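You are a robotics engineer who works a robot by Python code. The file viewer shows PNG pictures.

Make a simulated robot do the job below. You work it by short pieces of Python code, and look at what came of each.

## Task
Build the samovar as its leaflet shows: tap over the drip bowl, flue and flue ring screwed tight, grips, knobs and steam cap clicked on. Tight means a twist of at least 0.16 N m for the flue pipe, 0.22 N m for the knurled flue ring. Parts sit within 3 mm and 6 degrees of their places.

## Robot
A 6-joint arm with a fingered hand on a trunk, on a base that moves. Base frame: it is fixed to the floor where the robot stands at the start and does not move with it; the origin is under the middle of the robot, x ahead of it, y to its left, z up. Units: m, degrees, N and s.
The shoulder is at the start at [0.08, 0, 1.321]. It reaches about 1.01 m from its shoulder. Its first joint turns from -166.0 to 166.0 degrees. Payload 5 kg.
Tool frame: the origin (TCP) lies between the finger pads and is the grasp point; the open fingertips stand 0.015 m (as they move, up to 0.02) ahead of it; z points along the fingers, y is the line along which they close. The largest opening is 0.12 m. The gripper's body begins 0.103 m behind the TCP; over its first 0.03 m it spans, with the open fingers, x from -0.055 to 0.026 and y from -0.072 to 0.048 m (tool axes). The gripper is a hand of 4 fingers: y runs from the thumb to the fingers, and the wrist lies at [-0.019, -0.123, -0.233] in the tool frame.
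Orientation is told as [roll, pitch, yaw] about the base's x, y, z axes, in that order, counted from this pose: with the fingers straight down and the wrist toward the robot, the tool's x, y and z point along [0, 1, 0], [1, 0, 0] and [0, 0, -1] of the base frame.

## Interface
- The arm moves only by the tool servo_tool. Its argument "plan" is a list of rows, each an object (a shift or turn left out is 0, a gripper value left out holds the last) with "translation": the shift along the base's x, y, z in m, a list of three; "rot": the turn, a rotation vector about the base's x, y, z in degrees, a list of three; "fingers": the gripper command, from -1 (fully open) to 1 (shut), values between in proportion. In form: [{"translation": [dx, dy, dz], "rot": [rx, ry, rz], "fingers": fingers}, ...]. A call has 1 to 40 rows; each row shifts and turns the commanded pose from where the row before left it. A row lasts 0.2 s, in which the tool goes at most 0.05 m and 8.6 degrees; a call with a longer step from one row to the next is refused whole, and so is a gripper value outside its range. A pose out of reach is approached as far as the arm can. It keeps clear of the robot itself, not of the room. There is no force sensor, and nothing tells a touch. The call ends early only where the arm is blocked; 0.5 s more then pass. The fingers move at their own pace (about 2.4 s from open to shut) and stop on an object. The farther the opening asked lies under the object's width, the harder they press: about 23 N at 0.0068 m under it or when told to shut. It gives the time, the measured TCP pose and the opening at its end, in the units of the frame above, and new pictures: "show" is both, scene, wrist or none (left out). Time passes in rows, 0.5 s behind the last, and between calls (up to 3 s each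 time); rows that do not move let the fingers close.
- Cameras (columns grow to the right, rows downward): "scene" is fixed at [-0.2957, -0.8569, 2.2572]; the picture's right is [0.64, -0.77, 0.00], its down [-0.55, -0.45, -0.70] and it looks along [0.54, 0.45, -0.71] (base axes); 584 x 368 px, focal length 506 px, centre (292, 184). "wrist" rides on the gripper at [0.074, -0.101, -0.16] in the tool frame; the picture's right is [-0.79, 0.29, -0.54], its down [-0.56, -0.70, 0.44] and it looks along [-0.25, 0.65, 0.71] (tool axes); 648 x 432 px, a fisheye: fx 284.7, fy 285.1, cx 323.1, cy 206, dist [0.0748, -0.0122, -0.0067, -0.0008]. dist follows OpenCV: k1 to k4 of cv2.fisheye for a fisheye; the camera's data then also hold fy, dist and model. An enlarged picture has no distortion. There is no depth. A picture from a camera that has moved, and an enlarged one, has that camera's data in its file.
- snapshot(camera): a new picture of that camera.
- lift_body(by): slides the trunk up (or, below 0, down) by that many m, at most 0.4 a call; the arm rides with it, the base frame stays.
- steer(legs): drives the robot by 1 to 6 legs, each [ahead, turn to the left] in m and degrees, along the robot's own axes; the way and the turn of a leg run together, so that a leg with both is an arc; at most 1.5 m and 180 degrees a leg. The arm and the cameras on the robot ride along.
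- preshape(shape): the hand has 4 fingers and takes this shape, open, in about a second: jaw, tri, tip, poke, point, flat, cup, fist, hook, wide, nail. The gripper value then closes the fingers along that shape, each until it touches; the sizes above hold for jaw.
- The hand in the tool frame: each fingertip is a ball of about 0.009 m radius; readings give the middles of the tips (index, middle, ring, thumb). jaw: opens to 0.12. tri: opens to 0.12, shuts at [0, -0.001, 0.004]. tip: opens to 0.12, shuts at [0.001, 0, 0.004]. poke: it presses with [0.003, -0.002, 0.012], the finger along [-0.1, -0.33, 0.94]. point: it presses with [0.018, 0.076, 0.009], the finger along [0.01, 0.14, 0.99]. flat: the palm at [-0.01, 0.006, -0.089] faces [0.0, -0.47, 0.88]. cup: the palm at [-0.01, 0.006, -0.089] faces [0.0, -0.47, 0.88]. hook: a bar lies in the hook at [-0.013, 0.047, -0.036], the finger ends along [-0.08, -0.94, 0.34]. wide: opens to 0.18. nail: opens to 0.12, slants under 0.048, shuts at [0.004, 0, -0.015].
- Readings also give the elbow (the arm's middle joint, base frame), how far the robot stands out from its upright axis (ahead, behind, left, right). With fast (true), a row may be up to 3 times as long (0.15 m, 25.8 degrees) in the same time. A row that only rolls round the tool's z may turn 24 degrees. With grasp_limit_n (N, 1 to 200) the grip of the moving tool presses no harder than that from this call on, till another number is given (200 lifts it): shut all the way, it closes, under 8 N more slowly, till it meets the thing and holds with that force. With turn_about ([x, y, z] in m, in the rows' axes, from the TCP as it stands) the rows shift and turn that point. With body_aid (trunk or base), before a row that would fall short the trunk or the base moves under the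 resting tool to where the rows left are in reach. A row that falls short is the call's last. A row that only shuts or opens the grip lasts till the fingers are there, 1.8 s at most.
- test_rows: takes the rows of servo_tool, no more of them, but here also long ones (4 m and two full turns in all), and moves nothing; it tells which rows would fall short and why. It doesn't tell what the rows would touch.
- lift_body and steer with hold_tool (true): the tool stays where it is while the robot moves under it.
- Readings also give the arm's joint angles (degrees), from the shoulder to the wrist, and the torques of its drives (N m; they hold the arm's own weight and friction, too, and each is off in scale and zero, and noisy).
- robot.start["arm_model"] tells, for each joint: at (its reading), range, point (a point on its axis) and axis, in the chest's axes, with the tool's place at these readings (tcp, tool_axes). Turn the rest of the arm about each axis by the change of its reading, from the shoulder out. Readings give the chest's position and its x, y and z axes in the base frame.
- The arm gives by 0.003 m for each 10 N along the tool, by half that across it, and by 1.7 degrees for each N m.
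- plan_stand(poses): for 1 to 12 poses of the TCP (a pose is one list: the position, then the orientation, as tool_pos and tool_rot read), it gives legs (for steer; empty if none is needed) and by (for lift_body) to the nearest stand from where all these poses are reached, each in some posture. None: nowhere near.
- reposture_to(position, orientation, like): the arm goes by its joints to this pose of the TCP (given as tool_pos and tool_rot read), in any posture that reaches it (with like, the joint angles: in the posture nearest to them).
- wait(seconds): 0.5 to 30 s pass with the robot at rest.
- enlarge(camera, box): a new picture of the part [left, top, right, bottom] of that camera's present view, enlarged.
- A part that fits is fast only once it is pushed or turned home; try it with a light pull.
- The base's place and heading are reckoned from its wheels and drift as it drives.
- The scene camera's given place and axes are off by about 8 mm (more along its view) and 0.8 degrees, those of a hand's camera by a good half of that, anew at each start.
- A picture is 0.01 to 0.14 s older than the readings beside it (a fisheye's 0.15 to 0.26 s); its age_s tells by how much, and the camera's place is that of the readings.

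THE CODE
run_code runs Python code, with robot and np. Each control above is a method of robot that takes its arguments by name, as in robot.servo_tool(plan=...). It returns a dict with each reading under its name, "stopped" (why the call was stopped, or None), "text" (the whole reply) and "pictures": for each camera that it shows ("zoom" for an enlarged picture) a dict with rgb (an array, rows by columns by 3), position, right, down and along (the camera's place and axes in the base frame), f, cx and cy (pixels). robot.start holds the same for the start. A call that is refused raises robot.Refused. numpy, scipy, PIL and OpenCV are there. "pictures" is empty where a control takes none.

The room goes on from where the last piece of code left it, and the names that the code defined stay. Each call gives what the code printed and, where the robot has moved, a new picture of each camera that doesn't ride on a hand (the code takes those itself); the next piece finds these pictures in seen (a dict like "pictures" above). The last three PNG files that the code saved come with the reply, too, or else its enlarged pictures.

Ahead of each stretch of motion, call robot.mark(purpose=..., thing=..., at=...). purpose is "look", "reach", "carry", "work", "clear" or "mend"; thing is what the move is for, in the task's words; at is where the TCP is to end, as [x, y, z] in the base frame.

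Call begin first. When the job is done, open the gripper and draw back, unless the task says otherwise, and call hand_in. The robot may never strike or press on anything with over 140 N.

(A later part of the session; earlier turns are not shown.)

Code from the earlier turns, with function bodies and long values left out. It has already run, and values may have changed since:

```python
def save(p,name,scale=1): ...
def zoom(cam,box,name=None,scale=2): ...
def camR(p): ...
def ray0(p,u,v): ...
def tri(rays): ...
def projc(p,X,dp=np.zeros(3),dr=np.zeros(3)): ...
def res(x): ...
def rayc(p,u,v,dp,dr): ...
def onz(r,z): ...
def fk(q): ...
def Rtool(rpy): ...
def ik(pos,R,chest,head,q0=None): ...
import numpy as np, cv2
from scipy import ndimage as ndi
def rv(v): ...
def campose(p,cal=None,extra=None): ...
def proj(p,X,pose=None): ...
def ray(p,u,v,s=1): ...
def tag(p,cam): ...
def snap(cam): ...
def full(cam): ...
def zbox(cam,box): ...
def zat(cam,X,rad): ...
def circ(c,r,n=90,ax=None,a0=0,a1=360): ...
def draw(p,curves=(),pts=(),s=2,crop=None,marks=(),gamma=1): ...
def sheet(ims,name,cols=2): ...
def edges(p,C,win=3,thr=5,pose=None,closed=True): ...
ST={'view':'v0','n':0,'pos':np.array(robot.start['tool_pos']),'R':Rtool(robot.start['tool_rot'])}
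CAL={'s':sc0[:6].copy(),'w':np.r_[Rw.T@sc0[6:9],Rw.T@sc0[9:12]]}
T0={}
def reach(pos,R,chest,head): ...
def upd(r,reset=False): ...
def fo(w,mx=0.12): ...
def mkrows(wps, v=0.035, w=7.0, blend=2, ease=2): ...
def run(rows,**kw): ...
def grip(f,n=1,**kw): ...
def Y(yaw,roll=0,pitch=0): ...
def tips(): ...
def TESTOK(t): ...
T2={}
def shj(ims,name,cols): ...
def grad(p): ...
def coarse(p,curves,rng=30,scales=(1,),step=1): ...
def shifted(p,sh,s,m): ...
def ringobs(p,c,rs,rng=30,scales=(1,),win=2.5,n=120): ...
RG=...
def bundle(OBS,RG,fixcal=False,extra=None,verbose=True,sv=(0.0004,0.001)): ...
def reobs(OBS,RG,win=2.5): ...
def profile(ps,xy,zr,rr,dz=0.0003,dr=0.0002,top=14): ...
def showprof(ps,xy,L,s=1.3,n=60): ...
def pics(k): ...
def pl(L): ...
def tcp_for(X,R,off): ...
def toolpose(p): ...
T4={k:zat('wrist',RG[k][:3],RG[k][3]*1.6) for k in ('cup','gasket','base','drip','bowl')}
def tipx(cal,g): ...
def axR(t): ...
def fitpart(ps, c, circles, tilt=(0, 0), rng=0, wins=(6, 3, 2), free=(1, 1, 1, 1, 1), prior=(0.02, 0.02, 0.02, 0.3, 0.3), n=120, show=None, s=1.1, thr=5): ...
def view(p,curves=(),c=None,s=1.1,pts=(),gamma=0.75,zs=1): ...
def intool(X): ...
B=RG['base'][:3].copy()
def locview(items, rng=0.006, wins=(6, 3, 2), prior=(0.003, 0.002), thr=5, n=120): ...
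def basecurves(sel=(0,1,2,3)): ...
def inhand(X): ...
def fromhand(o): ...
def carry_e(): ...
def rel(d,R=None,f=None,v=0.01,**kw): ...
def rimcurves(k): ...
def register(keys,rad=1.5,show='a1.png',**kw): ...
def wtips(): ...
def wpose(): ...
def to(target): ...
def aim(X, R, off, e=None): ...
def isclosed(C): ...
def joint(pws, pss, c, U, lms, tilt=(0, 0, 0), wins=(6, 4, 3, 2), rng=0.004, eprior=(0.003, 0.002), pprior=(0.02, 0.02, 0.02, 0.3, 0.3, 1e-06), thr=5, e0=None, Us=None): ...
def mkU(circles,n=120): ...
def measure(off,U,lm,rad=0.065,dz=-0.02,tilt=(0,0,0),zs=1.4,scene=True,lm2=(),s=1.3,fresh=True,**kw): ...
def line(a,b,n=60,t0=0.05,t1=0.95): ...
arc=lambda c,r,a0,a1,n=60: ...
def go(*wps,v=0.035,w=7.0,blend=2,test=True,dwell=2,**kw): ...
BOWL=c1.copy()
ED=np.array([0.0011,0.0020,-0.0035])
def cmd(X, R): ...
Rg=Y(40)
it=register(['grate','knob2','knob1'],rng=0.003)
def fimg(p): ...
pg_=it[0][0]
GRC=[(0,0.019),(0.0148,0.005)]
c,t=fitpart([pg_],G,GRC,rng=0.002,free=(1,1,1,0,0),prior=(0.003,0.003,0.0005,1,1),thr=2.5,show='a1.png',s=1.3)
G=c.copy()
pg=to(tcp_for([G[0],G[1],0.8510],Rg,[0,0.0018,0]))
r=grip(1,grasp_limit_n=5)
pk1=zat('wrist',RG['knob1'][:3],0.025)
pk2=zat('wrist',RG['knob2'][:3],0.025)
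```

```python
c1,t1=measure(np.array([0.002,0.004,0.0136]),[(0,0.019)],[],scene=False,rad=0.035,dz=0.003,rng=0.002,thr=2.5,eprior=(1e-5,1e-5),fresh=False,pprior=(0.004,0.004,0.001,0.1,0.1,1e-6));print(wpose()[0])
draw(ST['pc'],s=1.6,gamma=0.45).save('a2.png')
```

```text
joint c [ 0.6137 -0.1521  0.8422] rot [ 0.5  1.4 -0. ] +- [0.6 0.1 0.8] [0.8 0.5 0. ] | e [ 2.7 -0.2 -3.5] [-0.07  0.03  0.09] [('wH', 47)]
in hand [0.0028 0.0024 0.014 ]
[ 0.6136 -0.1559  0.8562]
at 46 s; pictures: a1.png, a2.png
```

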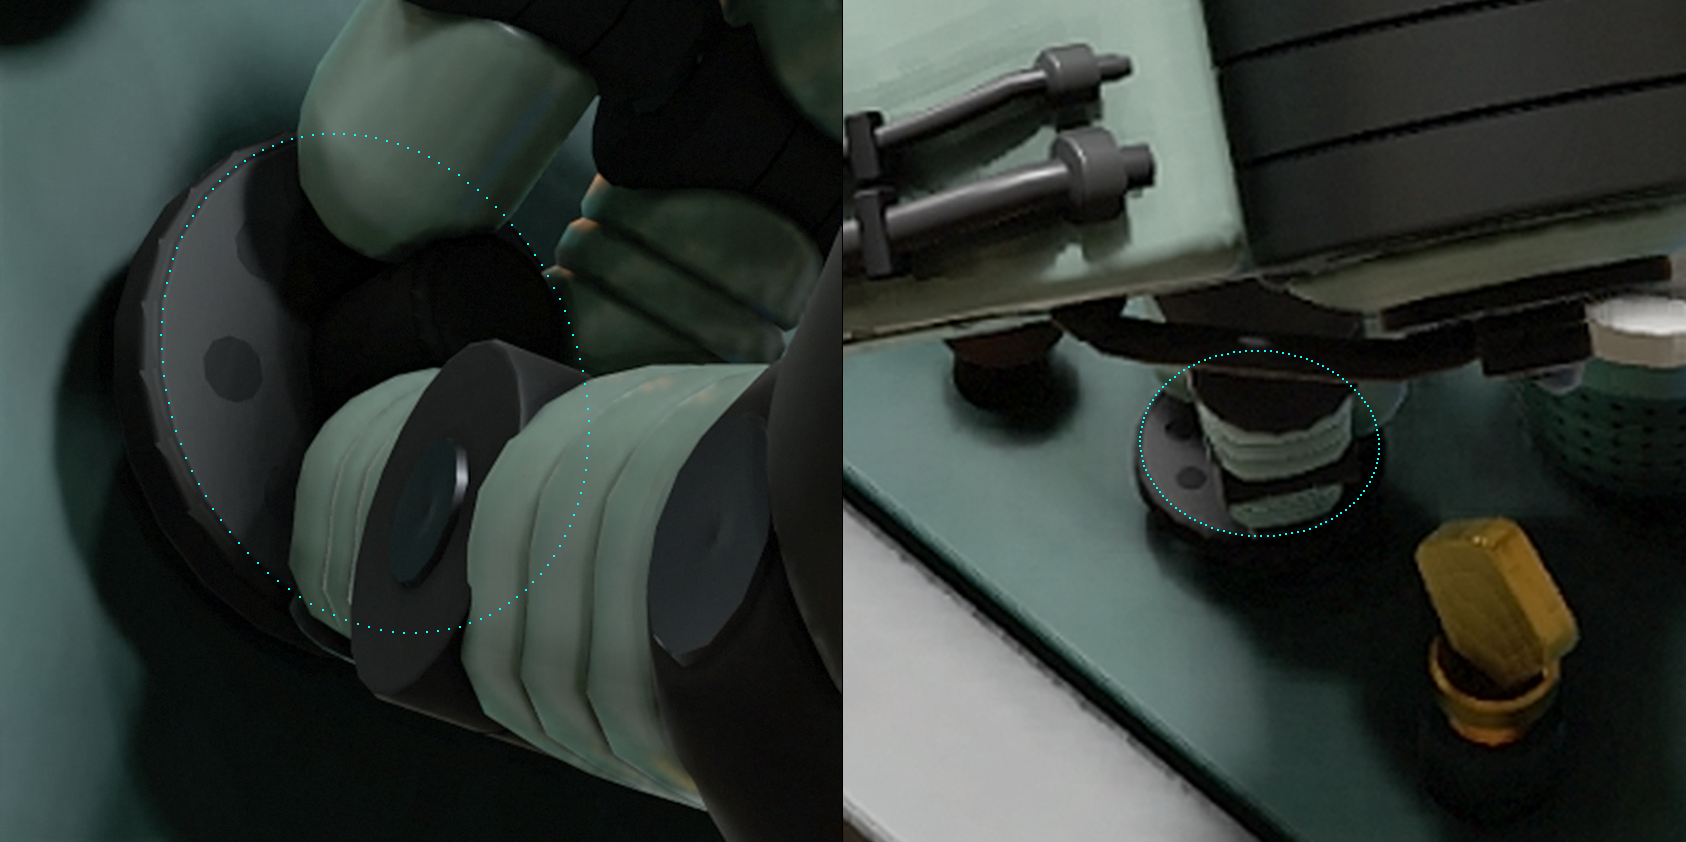

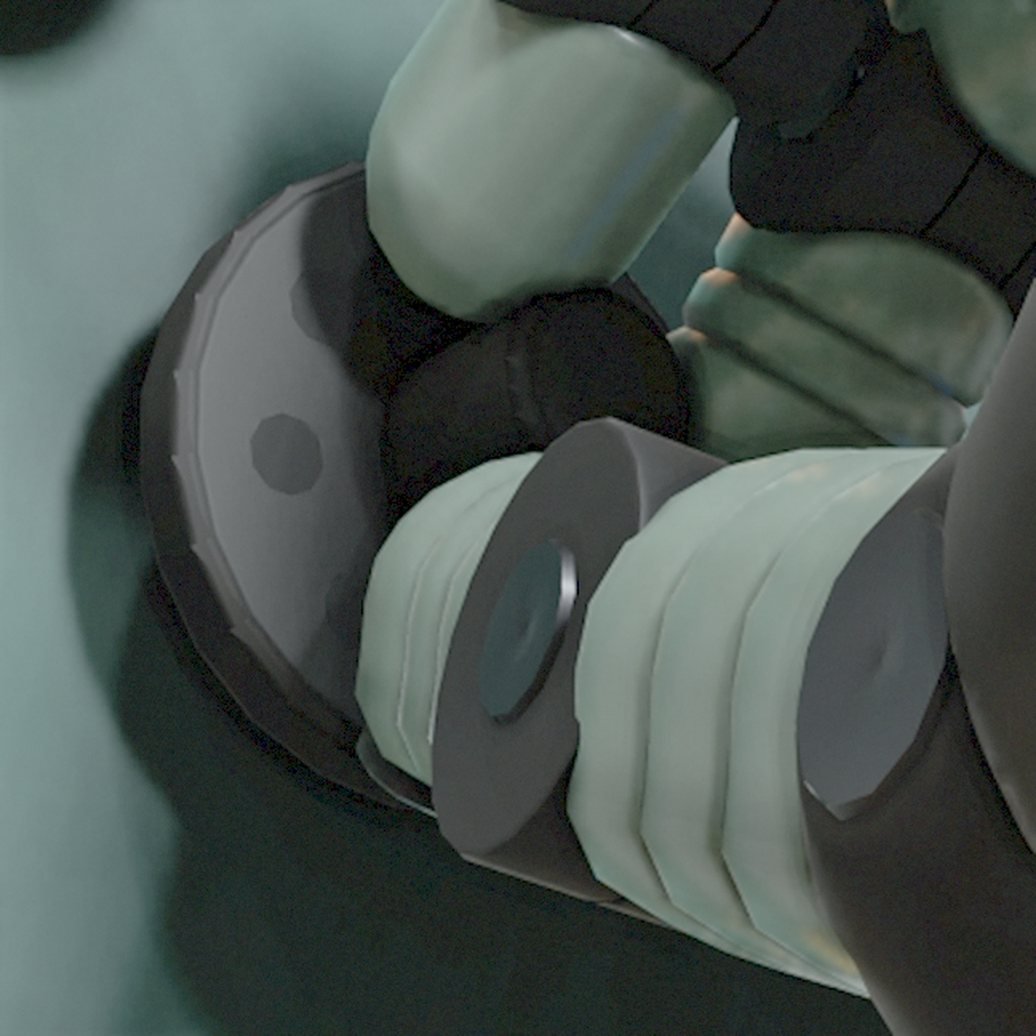

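```python
off=inhand(c1);Rp=Y(10);CUP=np.array([0.9489,0.2932,0.8873])
ph=cmd(tcp_for([CUP[0],CUP[1],0.903],Rp,off),Rp)
go((ST['cp']+[0,0,0.03],None,None,0.018),([0.64,-0.11,0.935],Y(25)),(ph+[-0.04,-0.04,0.03],Y(12)),(ph+[0,0,0.015],Rp),(ph,Rp,None,0.01),v=0.04)
print(ST['r']['fingertips'])
CAL[ST['view']]=np.r_[ED,0,0,0]
pb_=zat('wrist',B,0.065);locview([(pb_,basecurves())],rng=0.003)
GRC=[(0,0.019),(-0.005,0.02)]
c1,t1=measure(off,GRC,basecurves()[:3],rad=0.045,dz=-0.01,rng=0.002,thr=3,zs=2,pprior=(0.003,0.003,0.002,0.05,0.05,1e-6));print(c1-CUP)
```

```text
[v24] t=50.8 pos [0.9453, 0.2882, 0.9224] rot [-0.2, -0.2, 10.3] open 0.0029 | dev mm [-0.9  1.8  1.9] deg [-0.2 -0.2  0.3] | q [7.6, 30.1, 0.0, 78.1, -4.5, -71.2, 7.0] tq [0.32, 22.35, -0.76, 12.72, 0.1, 1.59, -0.03]  
[[0.0125, 0.0137, 0.0044], [-0.0106, 0.0066, 0.0039], [-0.0323, -0.006, -0.0757], [0.0013, -0.0112, 0.0026]]
view v24 mm [ 1.5  1.5 -4.2] deg [ 0.01  0.02 -0.  ] +- [0.1 0.1 0.3] [75, 72, 77, 37]
joint c [0.9486 0.2953 0.9025] rot [ 1.3  1.5 -0. ] +- [0.2 0.1 0.2] [0.5 0.4 0. ] | e [ 1.6  1.4 -4.4] [0.   0.02 0.  ] [('wH', 35), ('wH', 40), ('sH', 50), ('sH', 66), ('wL', 72), ('wL', 75), ('wL', 35)]
in hand [0.0031 0.0024 0.0141]
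[-0.0003  0.0021  0.0152]
at 51 s; pictures: scene, a1.png
```

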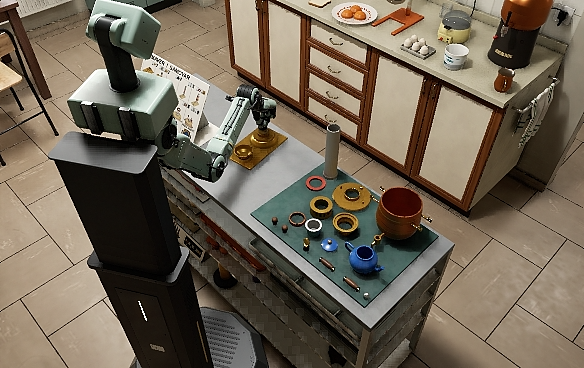

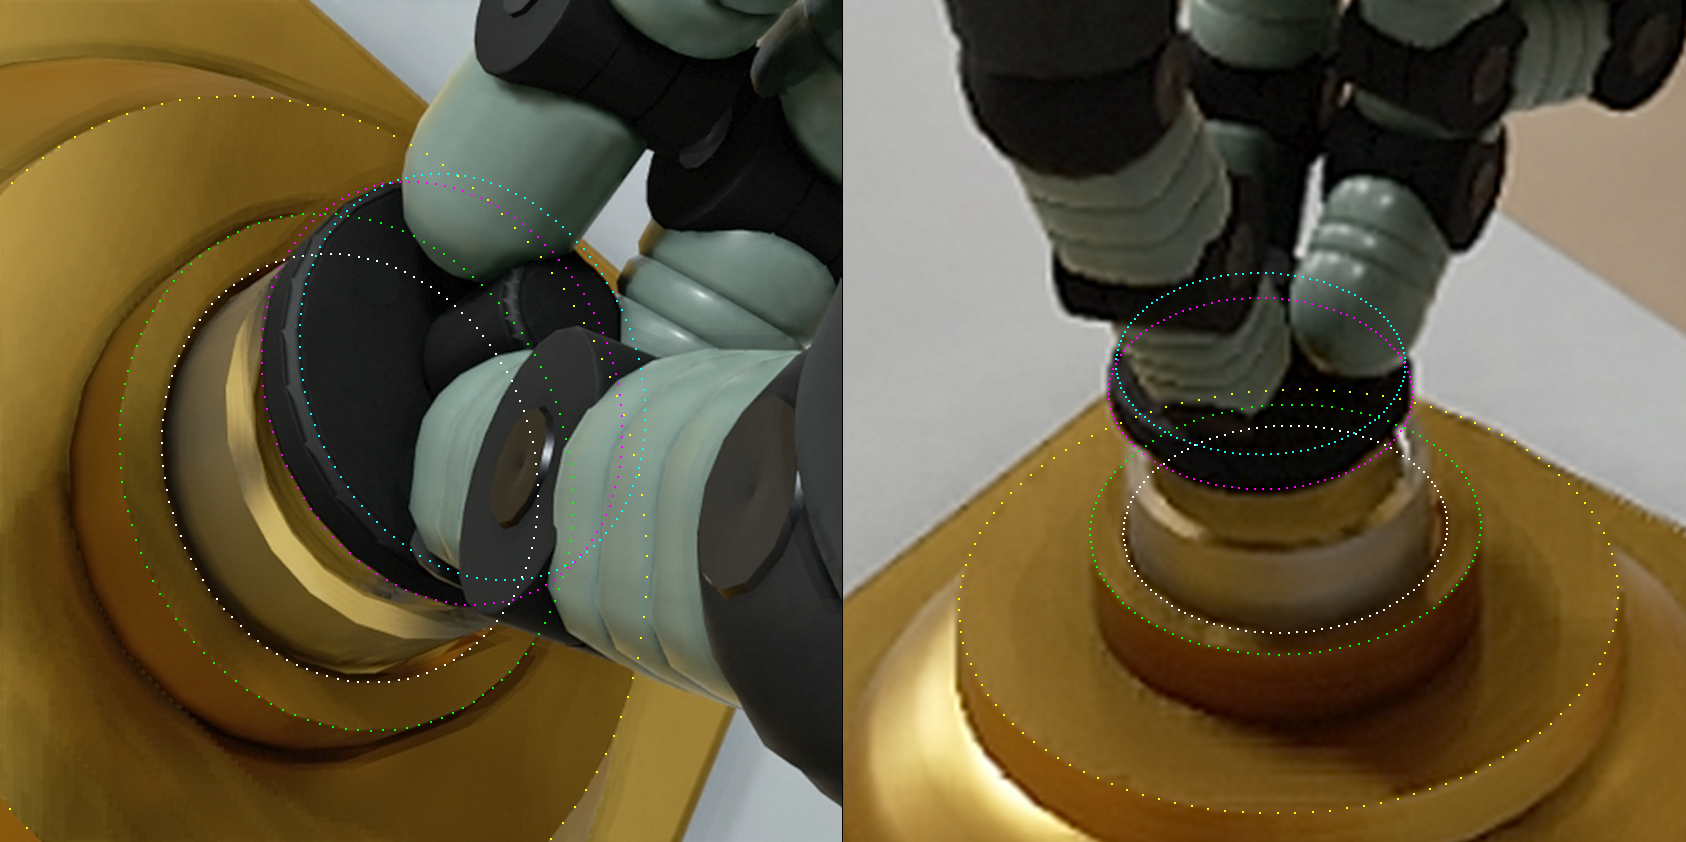

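```python
off=inhand(c1)
go((ST['cp']+[0.0005,-0.0023,-0.003],None),(ST['cp']+[0.0005,-0.0023,-0.0108],None),v=0.0035)
carry_e();pb_=zat('wrist',B,0.065);locview([(pb_,basecurves())],rng=0.003)
c1,t1=measure(off,GRC,basecurves()[:3],rad=0.045,dz=-0.005,rng=0.002,thr=3,zs=2,pprior=(0.003,0.003,0.002,0.05,0.05,1e-6));print(c1-CUP)
```

```text
[v25] t=52.5 pos [0.9448, 0.2848, 0.911] rot [-0.1, -0.3, 10.3] open 0.0029 | dev mm [-1.9  0.7  1.3] deg [-0.  -0.3  0.3] | q [7.9, 29.7, 0.0, 76.9, -4.3, -69.6, 6.8] tq [-0.63, 21.59, -0.83, 12.11, 0.1, 1.52, -0.09]  
view v25 mm [ 1.3  2.5 -5.7] deg [0.03 0.02 0.  ] +- [0.2 0.1 0.3] [73, 64, 75, 27]
joint c [0.9487 0.2917 0.8927] rot [-0.1  0.3  0. ] +- [0.1 0.1 0.2] [0.4 0.4 0. ] | e [ 1.2  2.5 -5.4] [0.04 0.05 0.  ] [('wH', 55), ('wH', 43), ('sH', 70), ('sH', 80), ('wL', 80), ('wL', 72), ('wL', 36)]
in hand [0.0029 0.0021 0.0134]
[-0.0002 -0.0015  0.0054]
at 53 s; pictures: scene, a1.png
```

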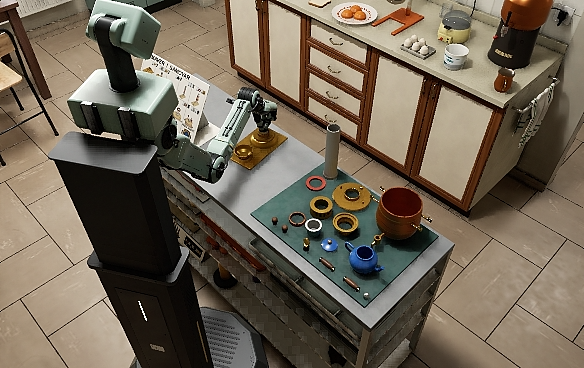

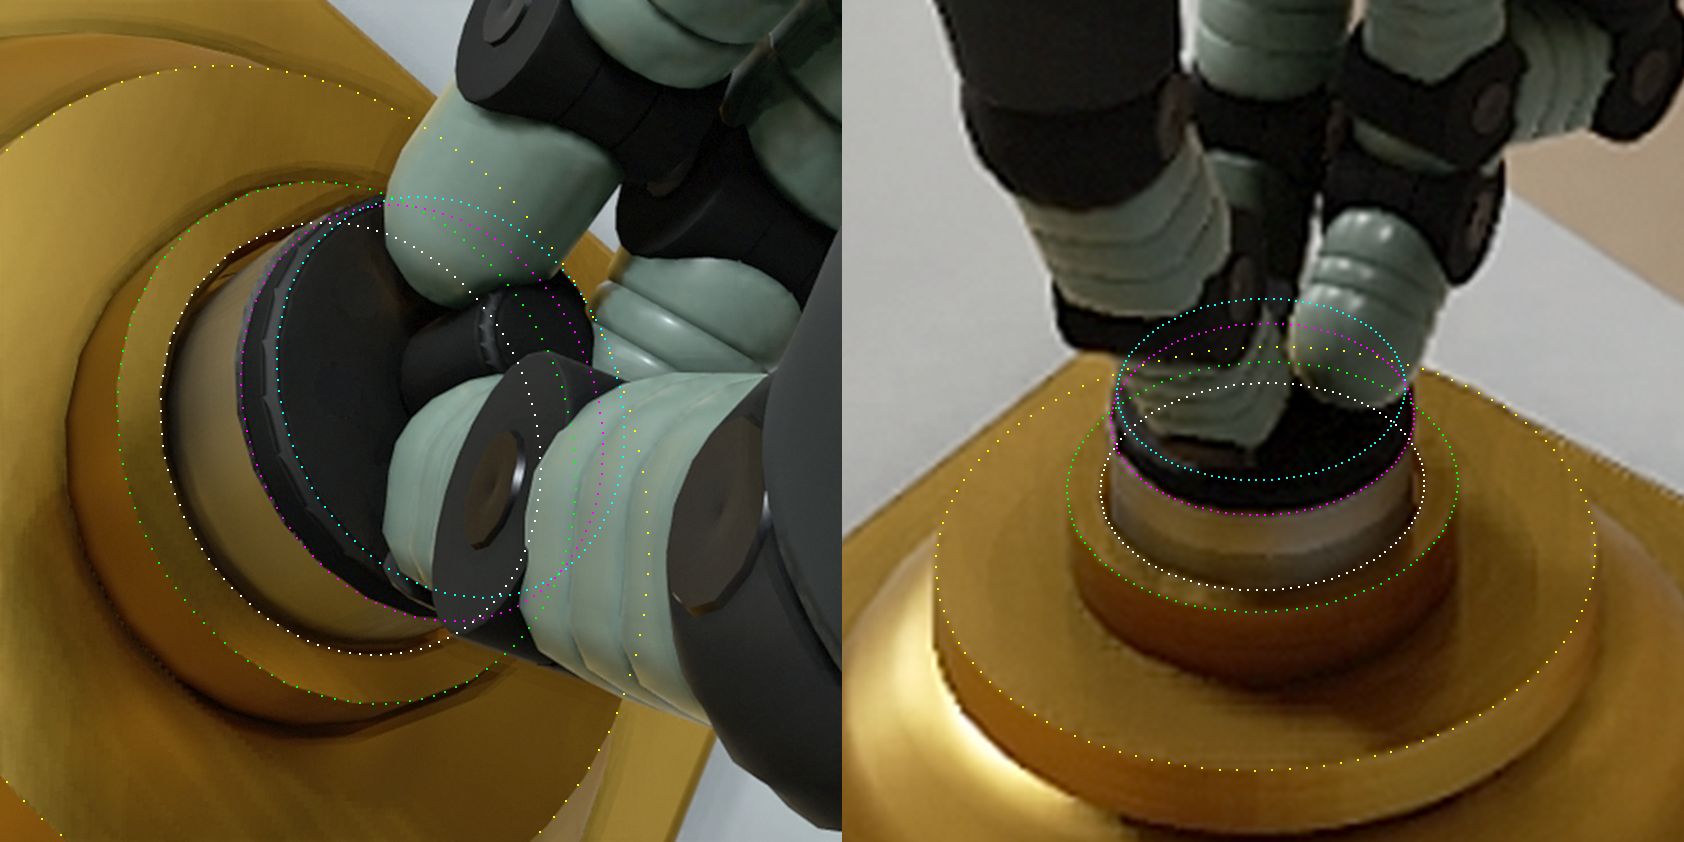

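```python
robot.mark(purpose='clear',thing='grate',at=(ST['cp']+[0,0,0.04]).tolist())
run([{'translation':[0,0,0.001],'fingers':fo(0.026)},{'translation':[0,0,0.001]},{'translation':[0,0,0.001]}])
go((ST['cp']+[0,0,0.015],None,None,0.008),(ST['cp']+[0,0,0.045],None),v=0.02)
carry_e();pb_=zat('wrist',B,0.065);locview([(pb_,basecurves())],rng=0.003)
c1,t1=measure(inhand(c1),GRC,basecurves()[:3],rad=0.045,dz=-0.005,rng=0.002,thr=3,zs=2,pprior=(0.003,0.003,0.002,0.05,0.05,1e-6),s=1.0);print(c1-B)
F=RG['fluetop'][:3].copy()
pf=[T0['flue','scene'],zat('scene',[F[0],F[1],0.84],0.05),T0['gasket','wrist'],T4['gasket'],T2['flue','wrist']]
L=profile(pf[1:4],F[:2],(0.82,0.86),(0.022,0.034),top=6);print(pl(L))
pt=zat('scene',F,0.05);L2_=profile([pt,T2['fluetop','wrist']],F[:2],(1.06,1.075),(0.02,0.028),dz=0.0002,dr=0.0001,top=5);print(pl(L2_))
sheet(showprof(pf[1:2],F[:2],L[:4],s=1)+showprof([T2['fluetop','wrist']],F[:2],L2_[:4],s=1)+showprof(pf[3:4],F[:2],L[:4],s=1),'a2.png',3)
CH=np.array([0.2068,0.0445,1.4175]);HD=24.7
for h in (1.42,1.46,1.5,1.54):
    for z in (1.09,):
        out=[]
        for yaw in range(-130,141,5):
            q,e=reach([B[0],B[1],z],Y(yaw),np.array([*CH[:2],h]),HD)
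            if e<1e-3 and q[3]>14 and q[5]>-113.5: out.append(yaw)
        print(h,z,min(out),max(out),len(out))
```

```text
[v26] t=53.6 pos [0.9463, 0.2844, 0.9142] rot [-0.2, -0.2, 10.3] open 0.0192 | dev mm [-0.4  0.3  1.5] deg [-0.2 -0.2  0.3] | q [7.8, 29.9, 0.0, 77.0, -4.4, -69.9, 6.8] tq [-0.09, 22.4, -0.41, 12.73, 0.15, 1.46, -0.14]  
[v27] t=55.4 pos [0.948, 0.2836, 0.9577] rot [-0.2, -0.2, 10.3] open 0.0284 | dev mm [ 1.3 -0.5 -0. ] deg [-0.2 -0.2  0.3] | q [8.0, 31.5, 0.0, 82.0, -4.1, -76.5, 6.2] tq [0.42, 22.98, -0.61, 12.25, 0.15, 1.57, 0.06]  
view v27 mm [ 0.9  1.7 -4.3] deg [ 0.05  0.   -0.  ] +- [0.2 0.2 0.3] [83, 66, 88, 40]
joint c [0.949  0.2929 0.8925] rot [-0.3 -0.4  0. ] +- [0.1 0.1 0.2] [0.4 0.3 0. ] | e [ 0.8  1.7 -4.1] [ 0.05 -0.01 -0.  ] [('wH', 85), ('wH', 47), ('sH', 87), ('sH', 101), ('wL', 92), ('wL', 64), ('wL', 57)]
in hand [0.0048 0.0013 0.0614]
[-0.0002  0.0001  0.0172]
[(0.8383, 0.03, 0.44), (0.8266, 0.03, 0.34), (0.82, 0.0246, 0.18), (0.8206, 0.022, 0.16), (0.8323, 0.0224, 0.13), (0.8428, 0.0262, 0.1)]
[(1.0712, 0.0224, 1.0), (1.0712, 0.0247, 0.76), (1.0696, 0.0259, 0.74), (1.0696, 0.0236, 0.7), (1.068, 0.0249, 0.61)]
1.42 1.09 -95 110 38
1.46 1.09 -90 110 41
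1.5 1.09 -85 105 39
1.54 1.09 -80 100 37
at 55 s; pictures: scene, a1.png, a2.png
```

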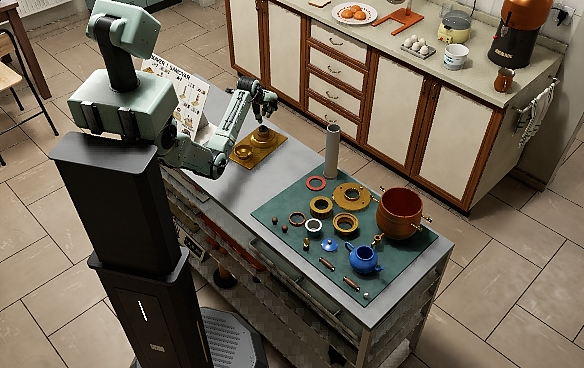

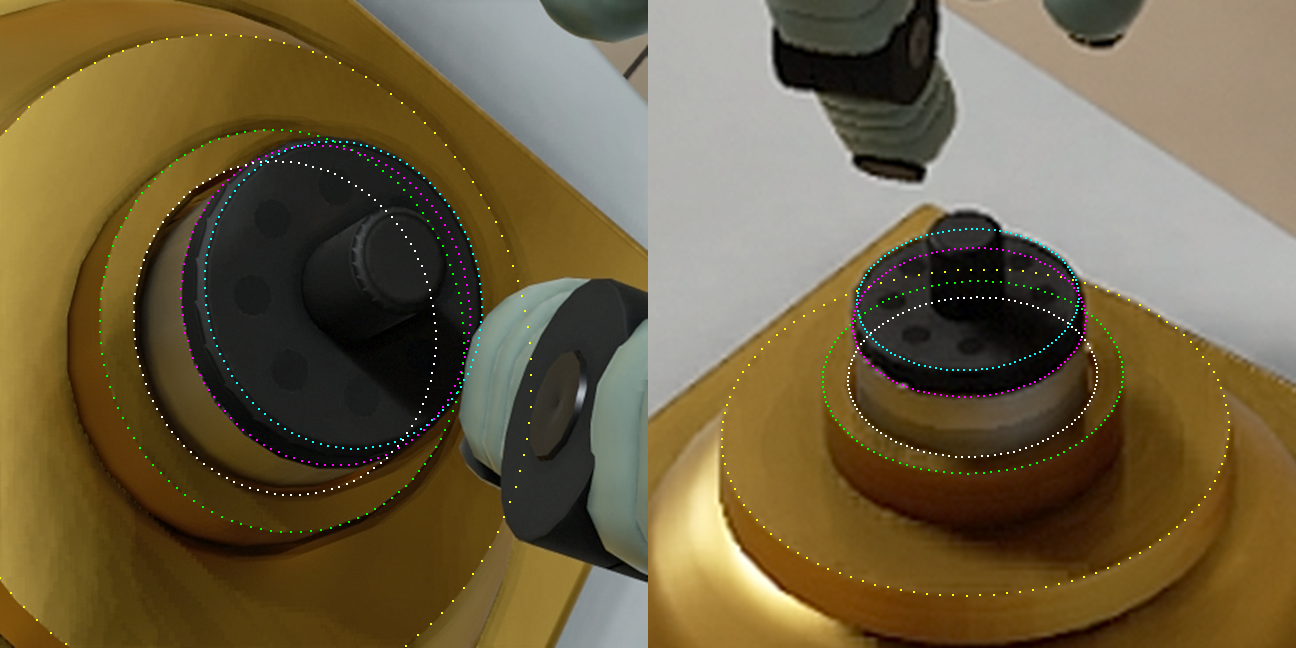

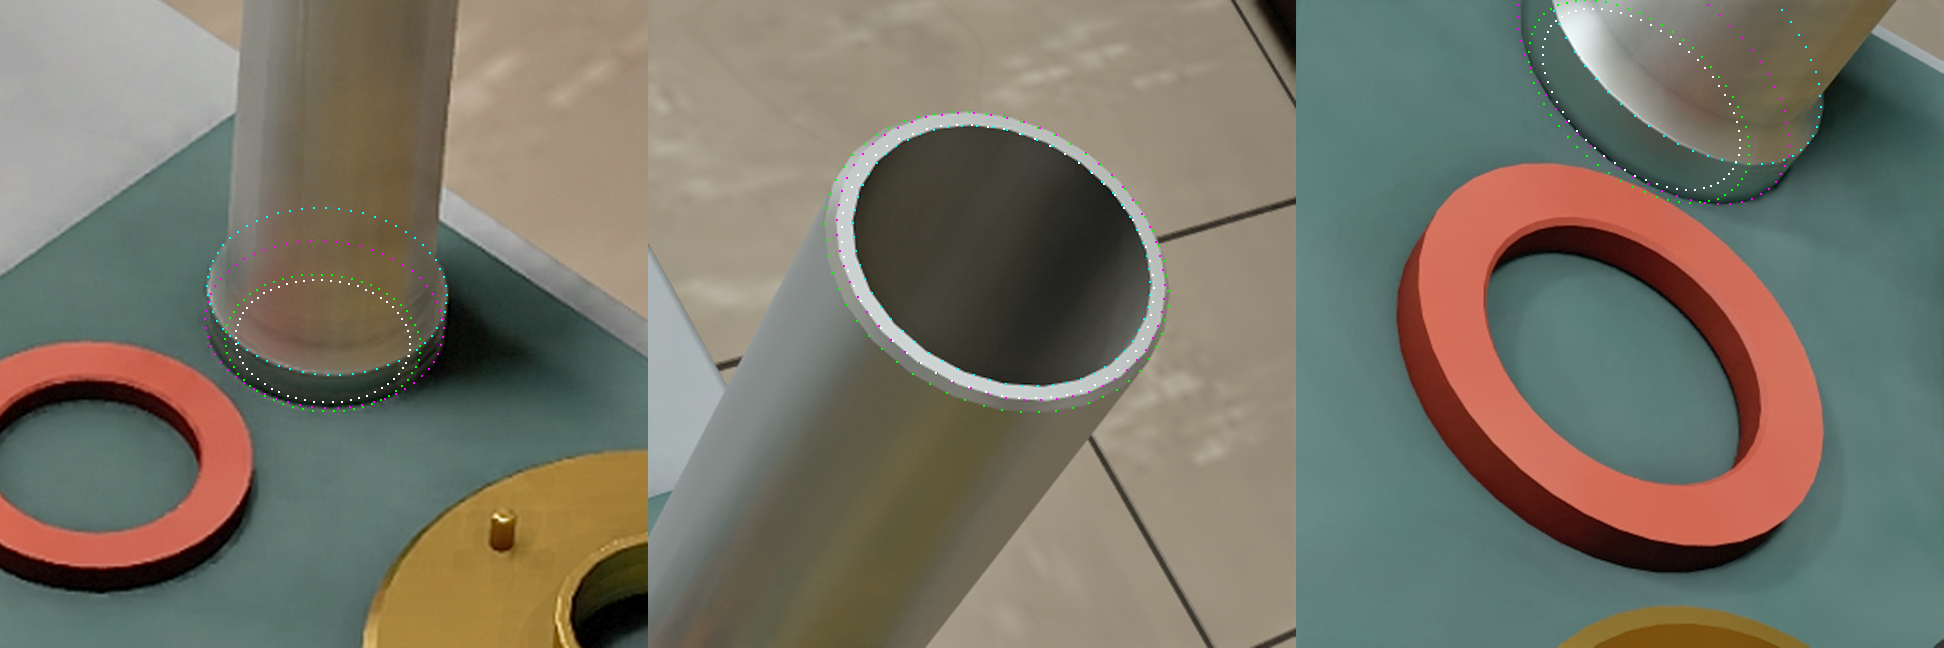

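```python
def lift(by):
    r=robot.lift_body(by=by);ST['cp']=ST['cp']+[0,0,by];return upd(r)
robot.mark(purpose='reach',thing='flue pipe',at=[F[0],F[1],1.05])
lift(0.055)
Rg=Y(25)
go(([0.95,0.15,1.11],Y(16),fo(0.078)),(cmd([F[0],F[1]+0.02,1.125],Rg),Rg),(cmd([F[0],F[1],1.095],Rg),Rg,None,0.015),v=0.04)
CAL[ST['view']]=np.r_[ED,0,0,0]
it=register(['fluetop','gasket'],rng=0.003);print(ST['r']['fingertips'],ST['r']['chest position'])
```

```text
[v28] t=56.7 pos [0.9471, 0.2851, 1.0132] rot [-0.2, -0.2, 10.3] open 0.0284 | dev mm [0.4 1.  0.5] deg [-0.2 -0.2  0.3] | q [7.9, 31.5, 0.0, 82.1, -4.2, -76.6, 6.2] tq [0.13, 22.69, -1.15, 11.68, -0.16, 1.38, -0.19]  
[v29] t=59.9 pos [0.9555, -0.0606, 1.1002] rot [0.4, -0.2, 24.8] open 0.0755 | dev mm [0.4 1.7 1.7] deg [ 0.4 -0.  -0.2] | q [44.8, 41.3, 0.0, 79.6, 25.5, -92.5, -37.2] tq [-0.55, 25.01, -0.63, 11.08, 1.03, 1.21, 0.0]  
view v29 mm [ 3.6  1.7 -2.8] deg [-0.01  0.1   0.01] +- [0.1 0.1 0.2] [96, 101, 120]
hand at [ 0.9579 -0.0573  1.0968]
[[0.0102, 0.0478, 0.004], [-0.0116, 0.0478, 0.0032], [-0.0329, -0.0083, -0.0659], [0.0001, -0.0492, 0.0033]] [0.2073, 0.0461, 1.4715]
at 60 s; pictures: scene, a1.png
```

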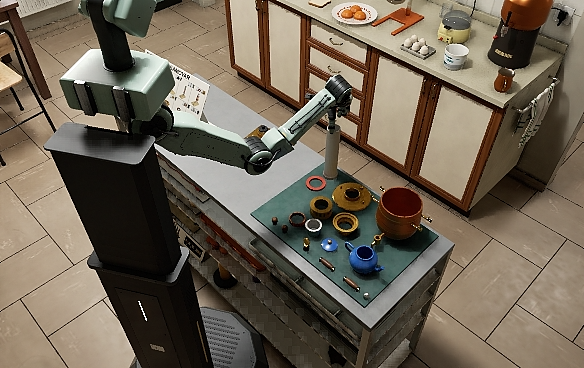

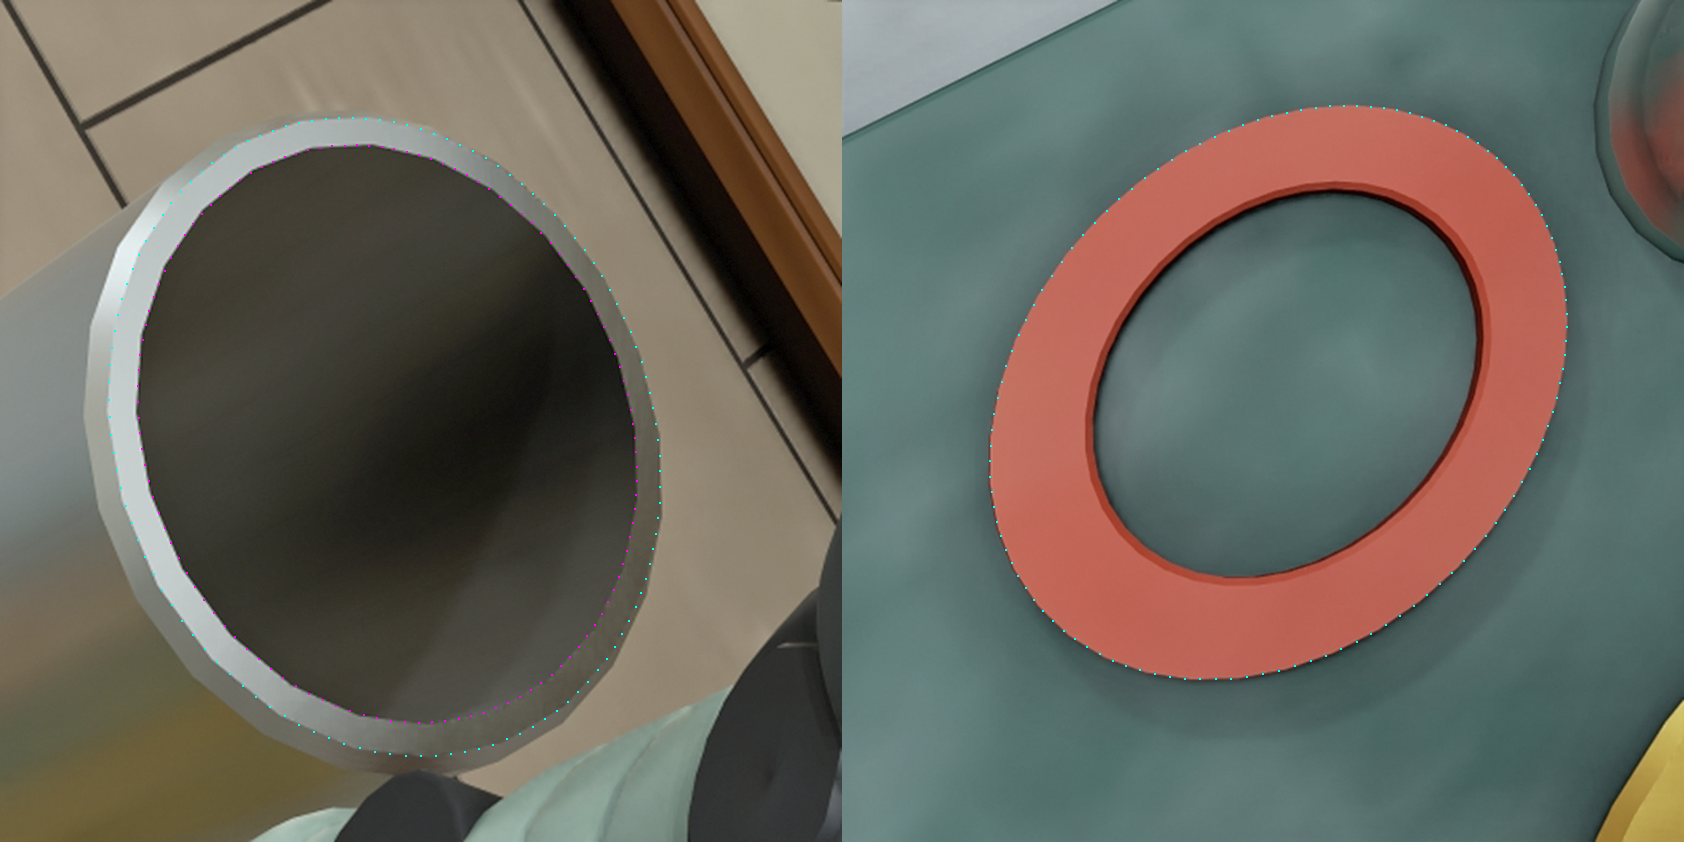

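```python
pg=to([F[0],F[1],1.051])
go((pg+[0,0,0.028],None),(pg,None,fo(0.062),0.014),v=0.016,dwell=0)
r=grip(1,grasp_limit_n=14);print(r['fingertips'])
FLT=[(0,0.0247),(0,0.0224)];FLB=[(-0.2329,0.03),(-0.2446,0.03)]
carry_e();pgk=zat('wrist',RG['gasket'][:3],0.06)
c1,t1=measure(inhand(F),FLT,[],lm2=[(pgk,rimcurves('gasket'))],rad=0.045,dz=0,rng=0.003,zs=1.4);print(c1-F)
```

```text
[v30] t=61.4 pos [0.9539, -0.064, 1.0533] rot [0.4, -0.2, 24.8] open 0.0617 | dev mm [ 1.1 -0.1  0.6] deg [ 0.4 -0.  -0.2] | q [45.1, 38.6, 0.0, 76.4, 25.6, -87.3, -40.0] tq [-0.95, 23.33, -0.95, 10.9, 1.05, 1.25, -0.1]  
[v31] t=62.7 pos [0.9539, -0.064, 1.0534] rot [0.3, -0.2, 24.8] open 0.0466 | dev mm [ 1.1 -0.1  0.7] deg [ 0.4 -0.1 -0.2] | q [45.1, 38.5, 0.0, 76.5, 25.6, -87.3, -39.9] tq [-0.49, 23.7, -0.61, 12.19, 1.2, 1.27, -0.05]  
[[0.0106, 0.0309, 0.0039], [-0.0108, 0.0312, 0.0044], [-0.0333, -0.0077, -0.0673], [-0.0002, -0.0326, 0.0033]]
joint c [ 0.955  -0.0593  1.0719] rot [ 0.   0.1 -0. ] +- [0.6 0.4 0.5] [0.4 0.3 0. ] | e [ 3.7  1.7 -2.1] [-0.07  0.09  0.03] [('wH', 70), ('wH', 81), ('sH', 67), ('sH', 62), ('wL', 120)]
in hand [ 0.0014 -0.0008 -0.0214]
[-0.0006 -0.0005  0.0006]
at 63 s; pictures: scene, a1.png
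```

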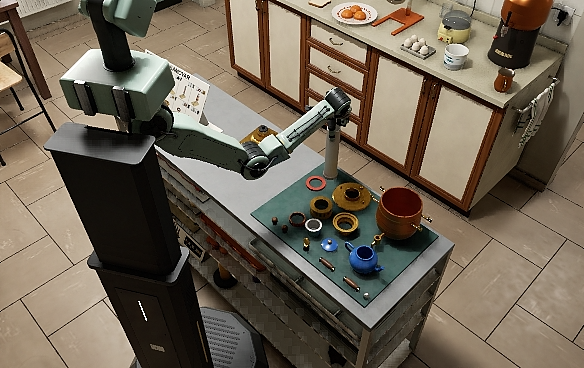

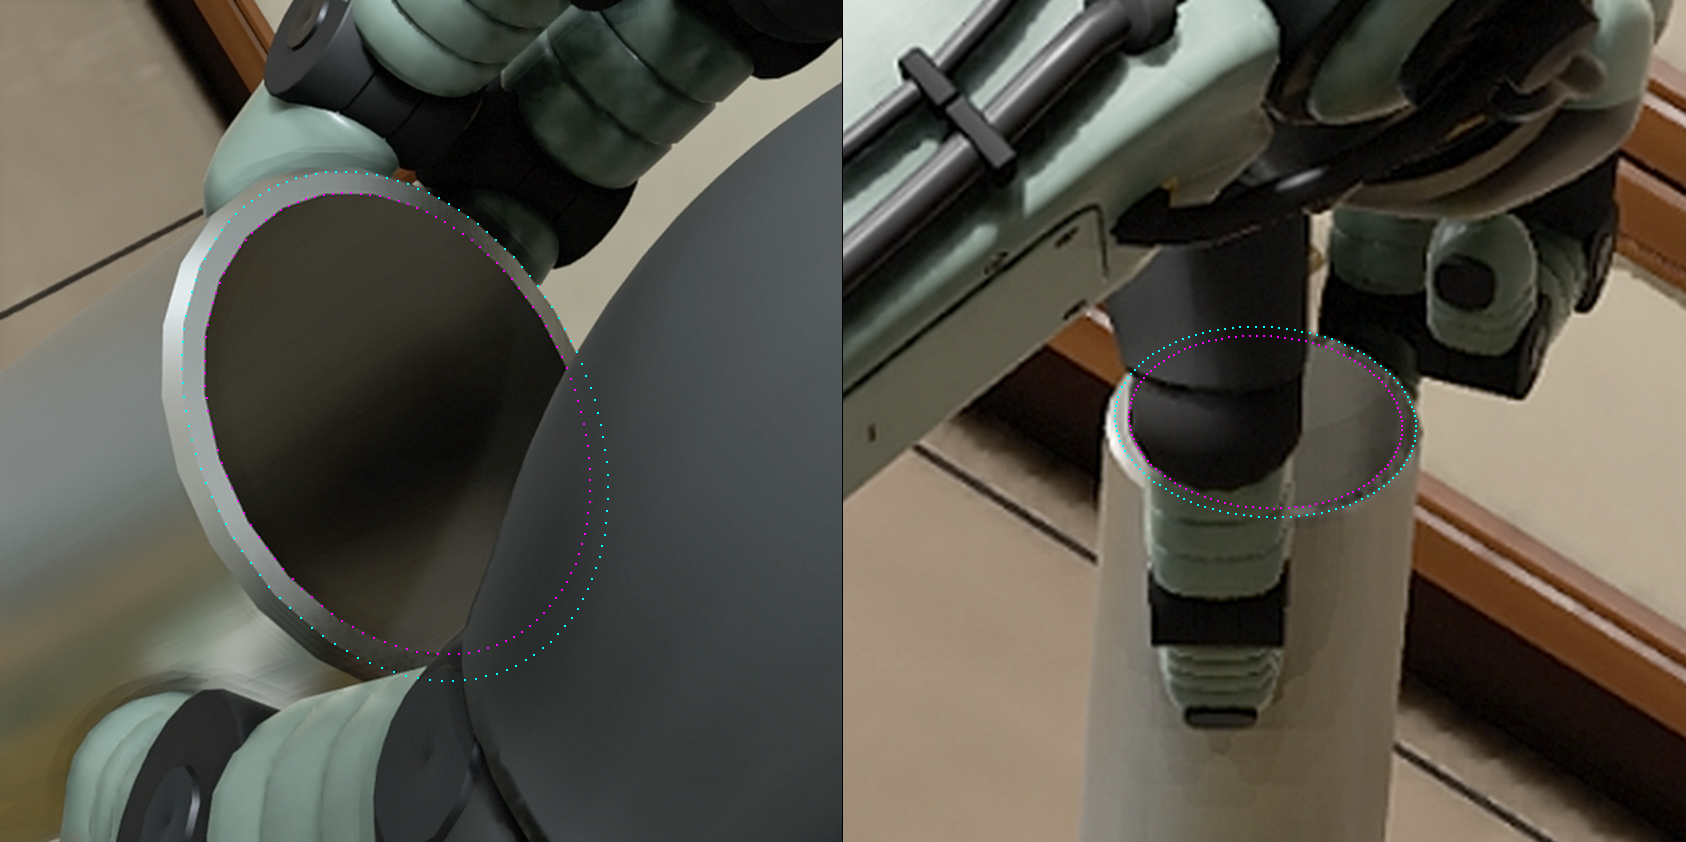

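```python
DEL=np.array([0.0026,0,0]);ED=np.array([0.002,0.002,-0.004])
off=inhand(c1);print(off)
Rp=Y(95);ph=cmd(tcp_for([B[0],B[1],0.914+0.2446],Rp,off),Rp)
robot.mark(purpose='carry',thing='flue pipe',at=[B[0],B[1],1.095])
go((ST['cp']+[0,0,0.025],None,None,0.014),([0.953,0.0,1.135],Y(36)),(ph+[0,-0.04,0.012],Y(88)),(ph,Rp,None,0.015),v=0.032,dwell=3)
CAL[ST['view']]=np.r_[ED,0,0,0]
def fluemeas(off,tilt=(0,0,0),rng=0.003,lm=None):
    carry_e();X=fromhand(off);ax=rv(tilt)[:,2];Xb=X-0.24*ax
    w1=zat('wrist',X,0.045);w2=zat('wrist',(Xb+B)/2,0.075);s1=zat('scene',X,0.05);s2=zat('scene',(Xb+B)/2,0.05)
    lm=basecurves((2,3)) if lm is None else lm
    pbw=zat('wrist',BOWL,0.06);lb=[circ(BOWL,0.04,120),circ(BOWL,0.037,120)]
    locview([(w2,lm),(pbw,lb)],rng=0.003)
    X=fromhand(off);U=mkU(FLT+FLB)
    c,t=joint([w1,w2],[s1,s2],X,U,[(w2,lm),(pbw,lb)],tilt,rng=0,wins=(10,6,4,3,2))
    cs=[c+u@rv(t).T for u in U]+lm
    sheet([view(w2,cs,s=1.2),view(s2,cs,(Xb+B)/2,s=1.2,zs=1.4),view(w1,cs,s=0.8),view(s1,cs,X,s=0.8,zs=1.4)],'a1.png')
    print('top',c-B,'bottom',c-0.2446*rv(t)[:,2]-B,'in hand',inhand(c));ST['fl']=(w1,w2,s1,s2)
    return c,t
c1,t1=fluemeas(off)
```

```text
[ 0.0004 -0.0008 -0.0214]
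[v32] t=67.1 pos [0.9512, 0.2918, 1.1432] rot [-0.1, -0.2, 94.9] open 0.0435 | dev mm [ 1.1 -0.1  2. ] deg [ 0.2 -0.1 -0.1] | q [17.2, 60.2, 0.0, 48.5, 38.3, -103.2, -76.5] tq [-0.22, 31.03, -0.12, 10.54, 1.86, 0.46, 0.08]  
view v32 mm [ 2.8  4.3 -2.9] deg [-0.01  0.04  0.02] +- [0.5 0.5 0.3] [71, 87, 79, 120]
joint c [0.9512 0.2968 1.1597] rot [ 0.  -0.1  0. ] +- [0.4 0.4 0.2] [0.1 0.1 0. ] | e [ 3.2  4.2 -2.9] [0.   0.12 0.02] [('wH', 71), ('wH', 81), ('wH', 0), ('wH', 0), ('wH', 0), ('wH', 0), ('wH', 65), ('wH', 51), ('sH', 16), ('sH', 12), ('sH', 0), ('sH', 0), ('sH', 0), ('sH', 0), ('sH', 69), ('sH', 63), ('wL', 68), ('wL', 88), ('wL', 79), ('wL', 120)]
top [0.002  0.004  0.2844] bottom [0.0025 0.0041 0.0398] in hand [ 0.0005  0.     -0.0209]
at 67 s; pictures: scene, a1.png
```

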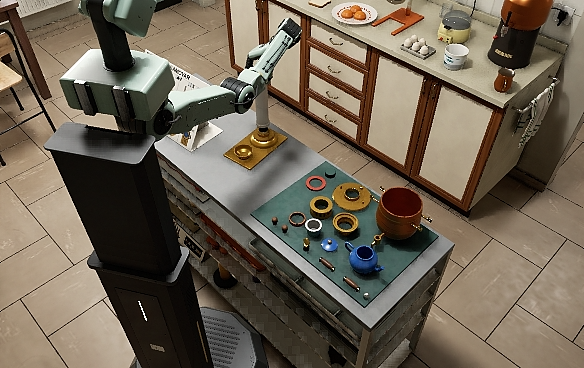

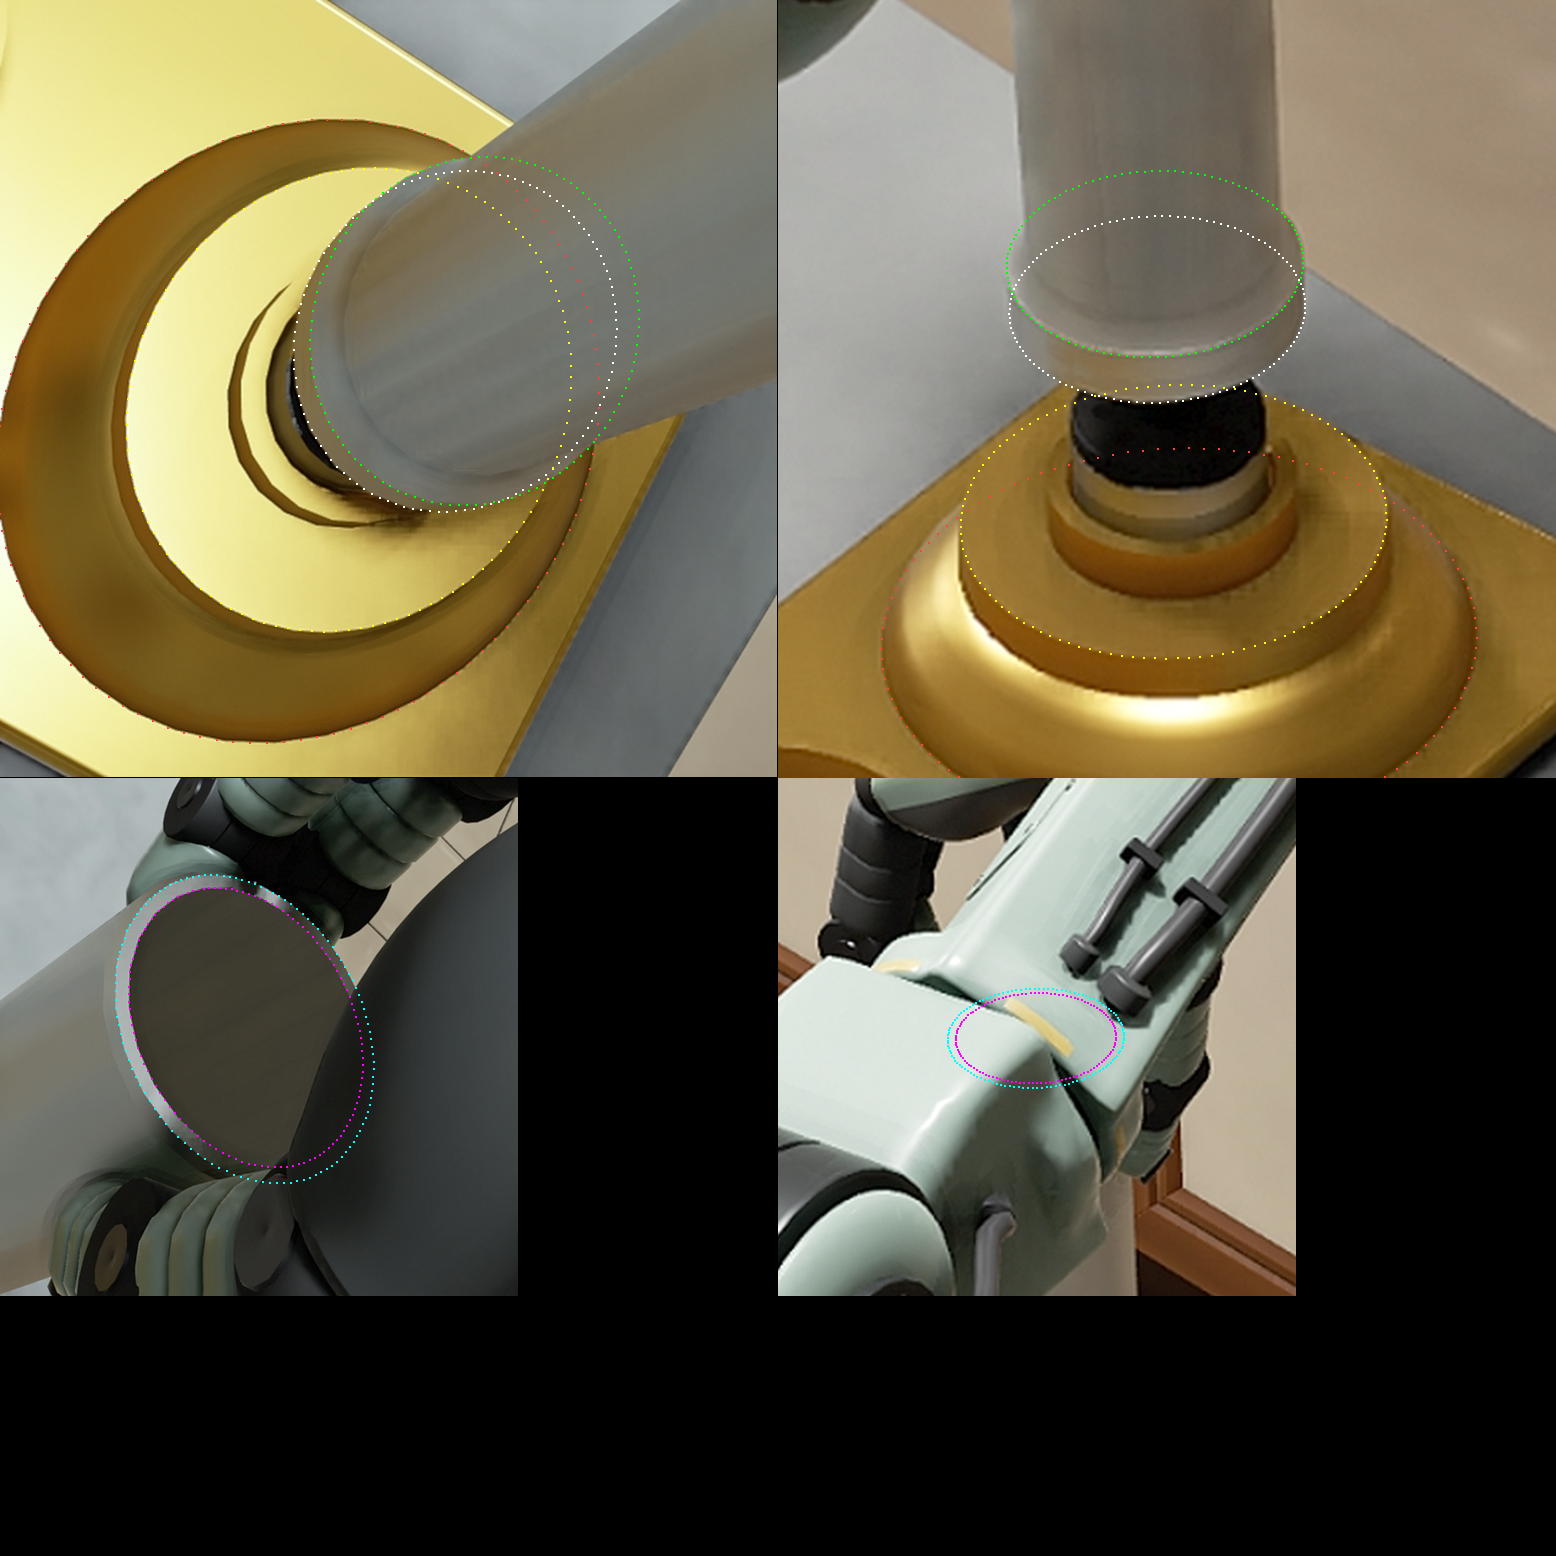

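```python
off=inhand(c1)
go((ST['cp']+[-0.0023,-0.0041,-0.008],None),(ST['cp']+[-0.0023,-0.0041,-0.037],None),v=0.008,dwell=2)
c1,t1=fluemeas(off)
```

```text
[v33] t=69.0 pos [0.9501, 0.2884, 1.1062] rot [-0.1, -0.2, 94.9] open 0.0435 | dev mm [2.3 0.6 2. ] deg [ 0.2 -0.1 -0.1] | q [17.5, 58.0, 0.0, 46.7, 37.9, -100.2, -79.2] tq [-0.77, 30.38, -0.7, 11.57, 1.91, 0.36, 0.01]  
view v33 mm [ 2.8  4.6 -3. ] deg [-0.    0.03  0.08] +- [0.4 0.5 0.3] [60, 96, 89, 120]
joint c [0.9487 0.2928 1.1227] rot [-0.   0.1  0. ] +- [0.4 0.4 0.2] [0.1 0.1 0. ] | e [ 3.3  4.2 -3. ] [0.06 0.15 0.07] [('wH', 74), ('wH', 79), ('wH', 0), ('wH', 0), ('wH', 0), ('wH', 0), ('wH', 45), ('wH', 46), ('sH', 7), ('sH', 6), ('sH', 0), ('sH', 0), ('sH', 0), ('sH', 0), ('sH', 80), ('sH', 70), ('wL', 52), ('wL', 96), ('wL', 82), ('wL', 120)]
top [-0.0004  0.      0.2475] bottom [-0.001  -0.0001  0.0029] in hand [ 0.0004  0.0001 -0.0209]
at 69 s; pictures: scene, a1.png
```

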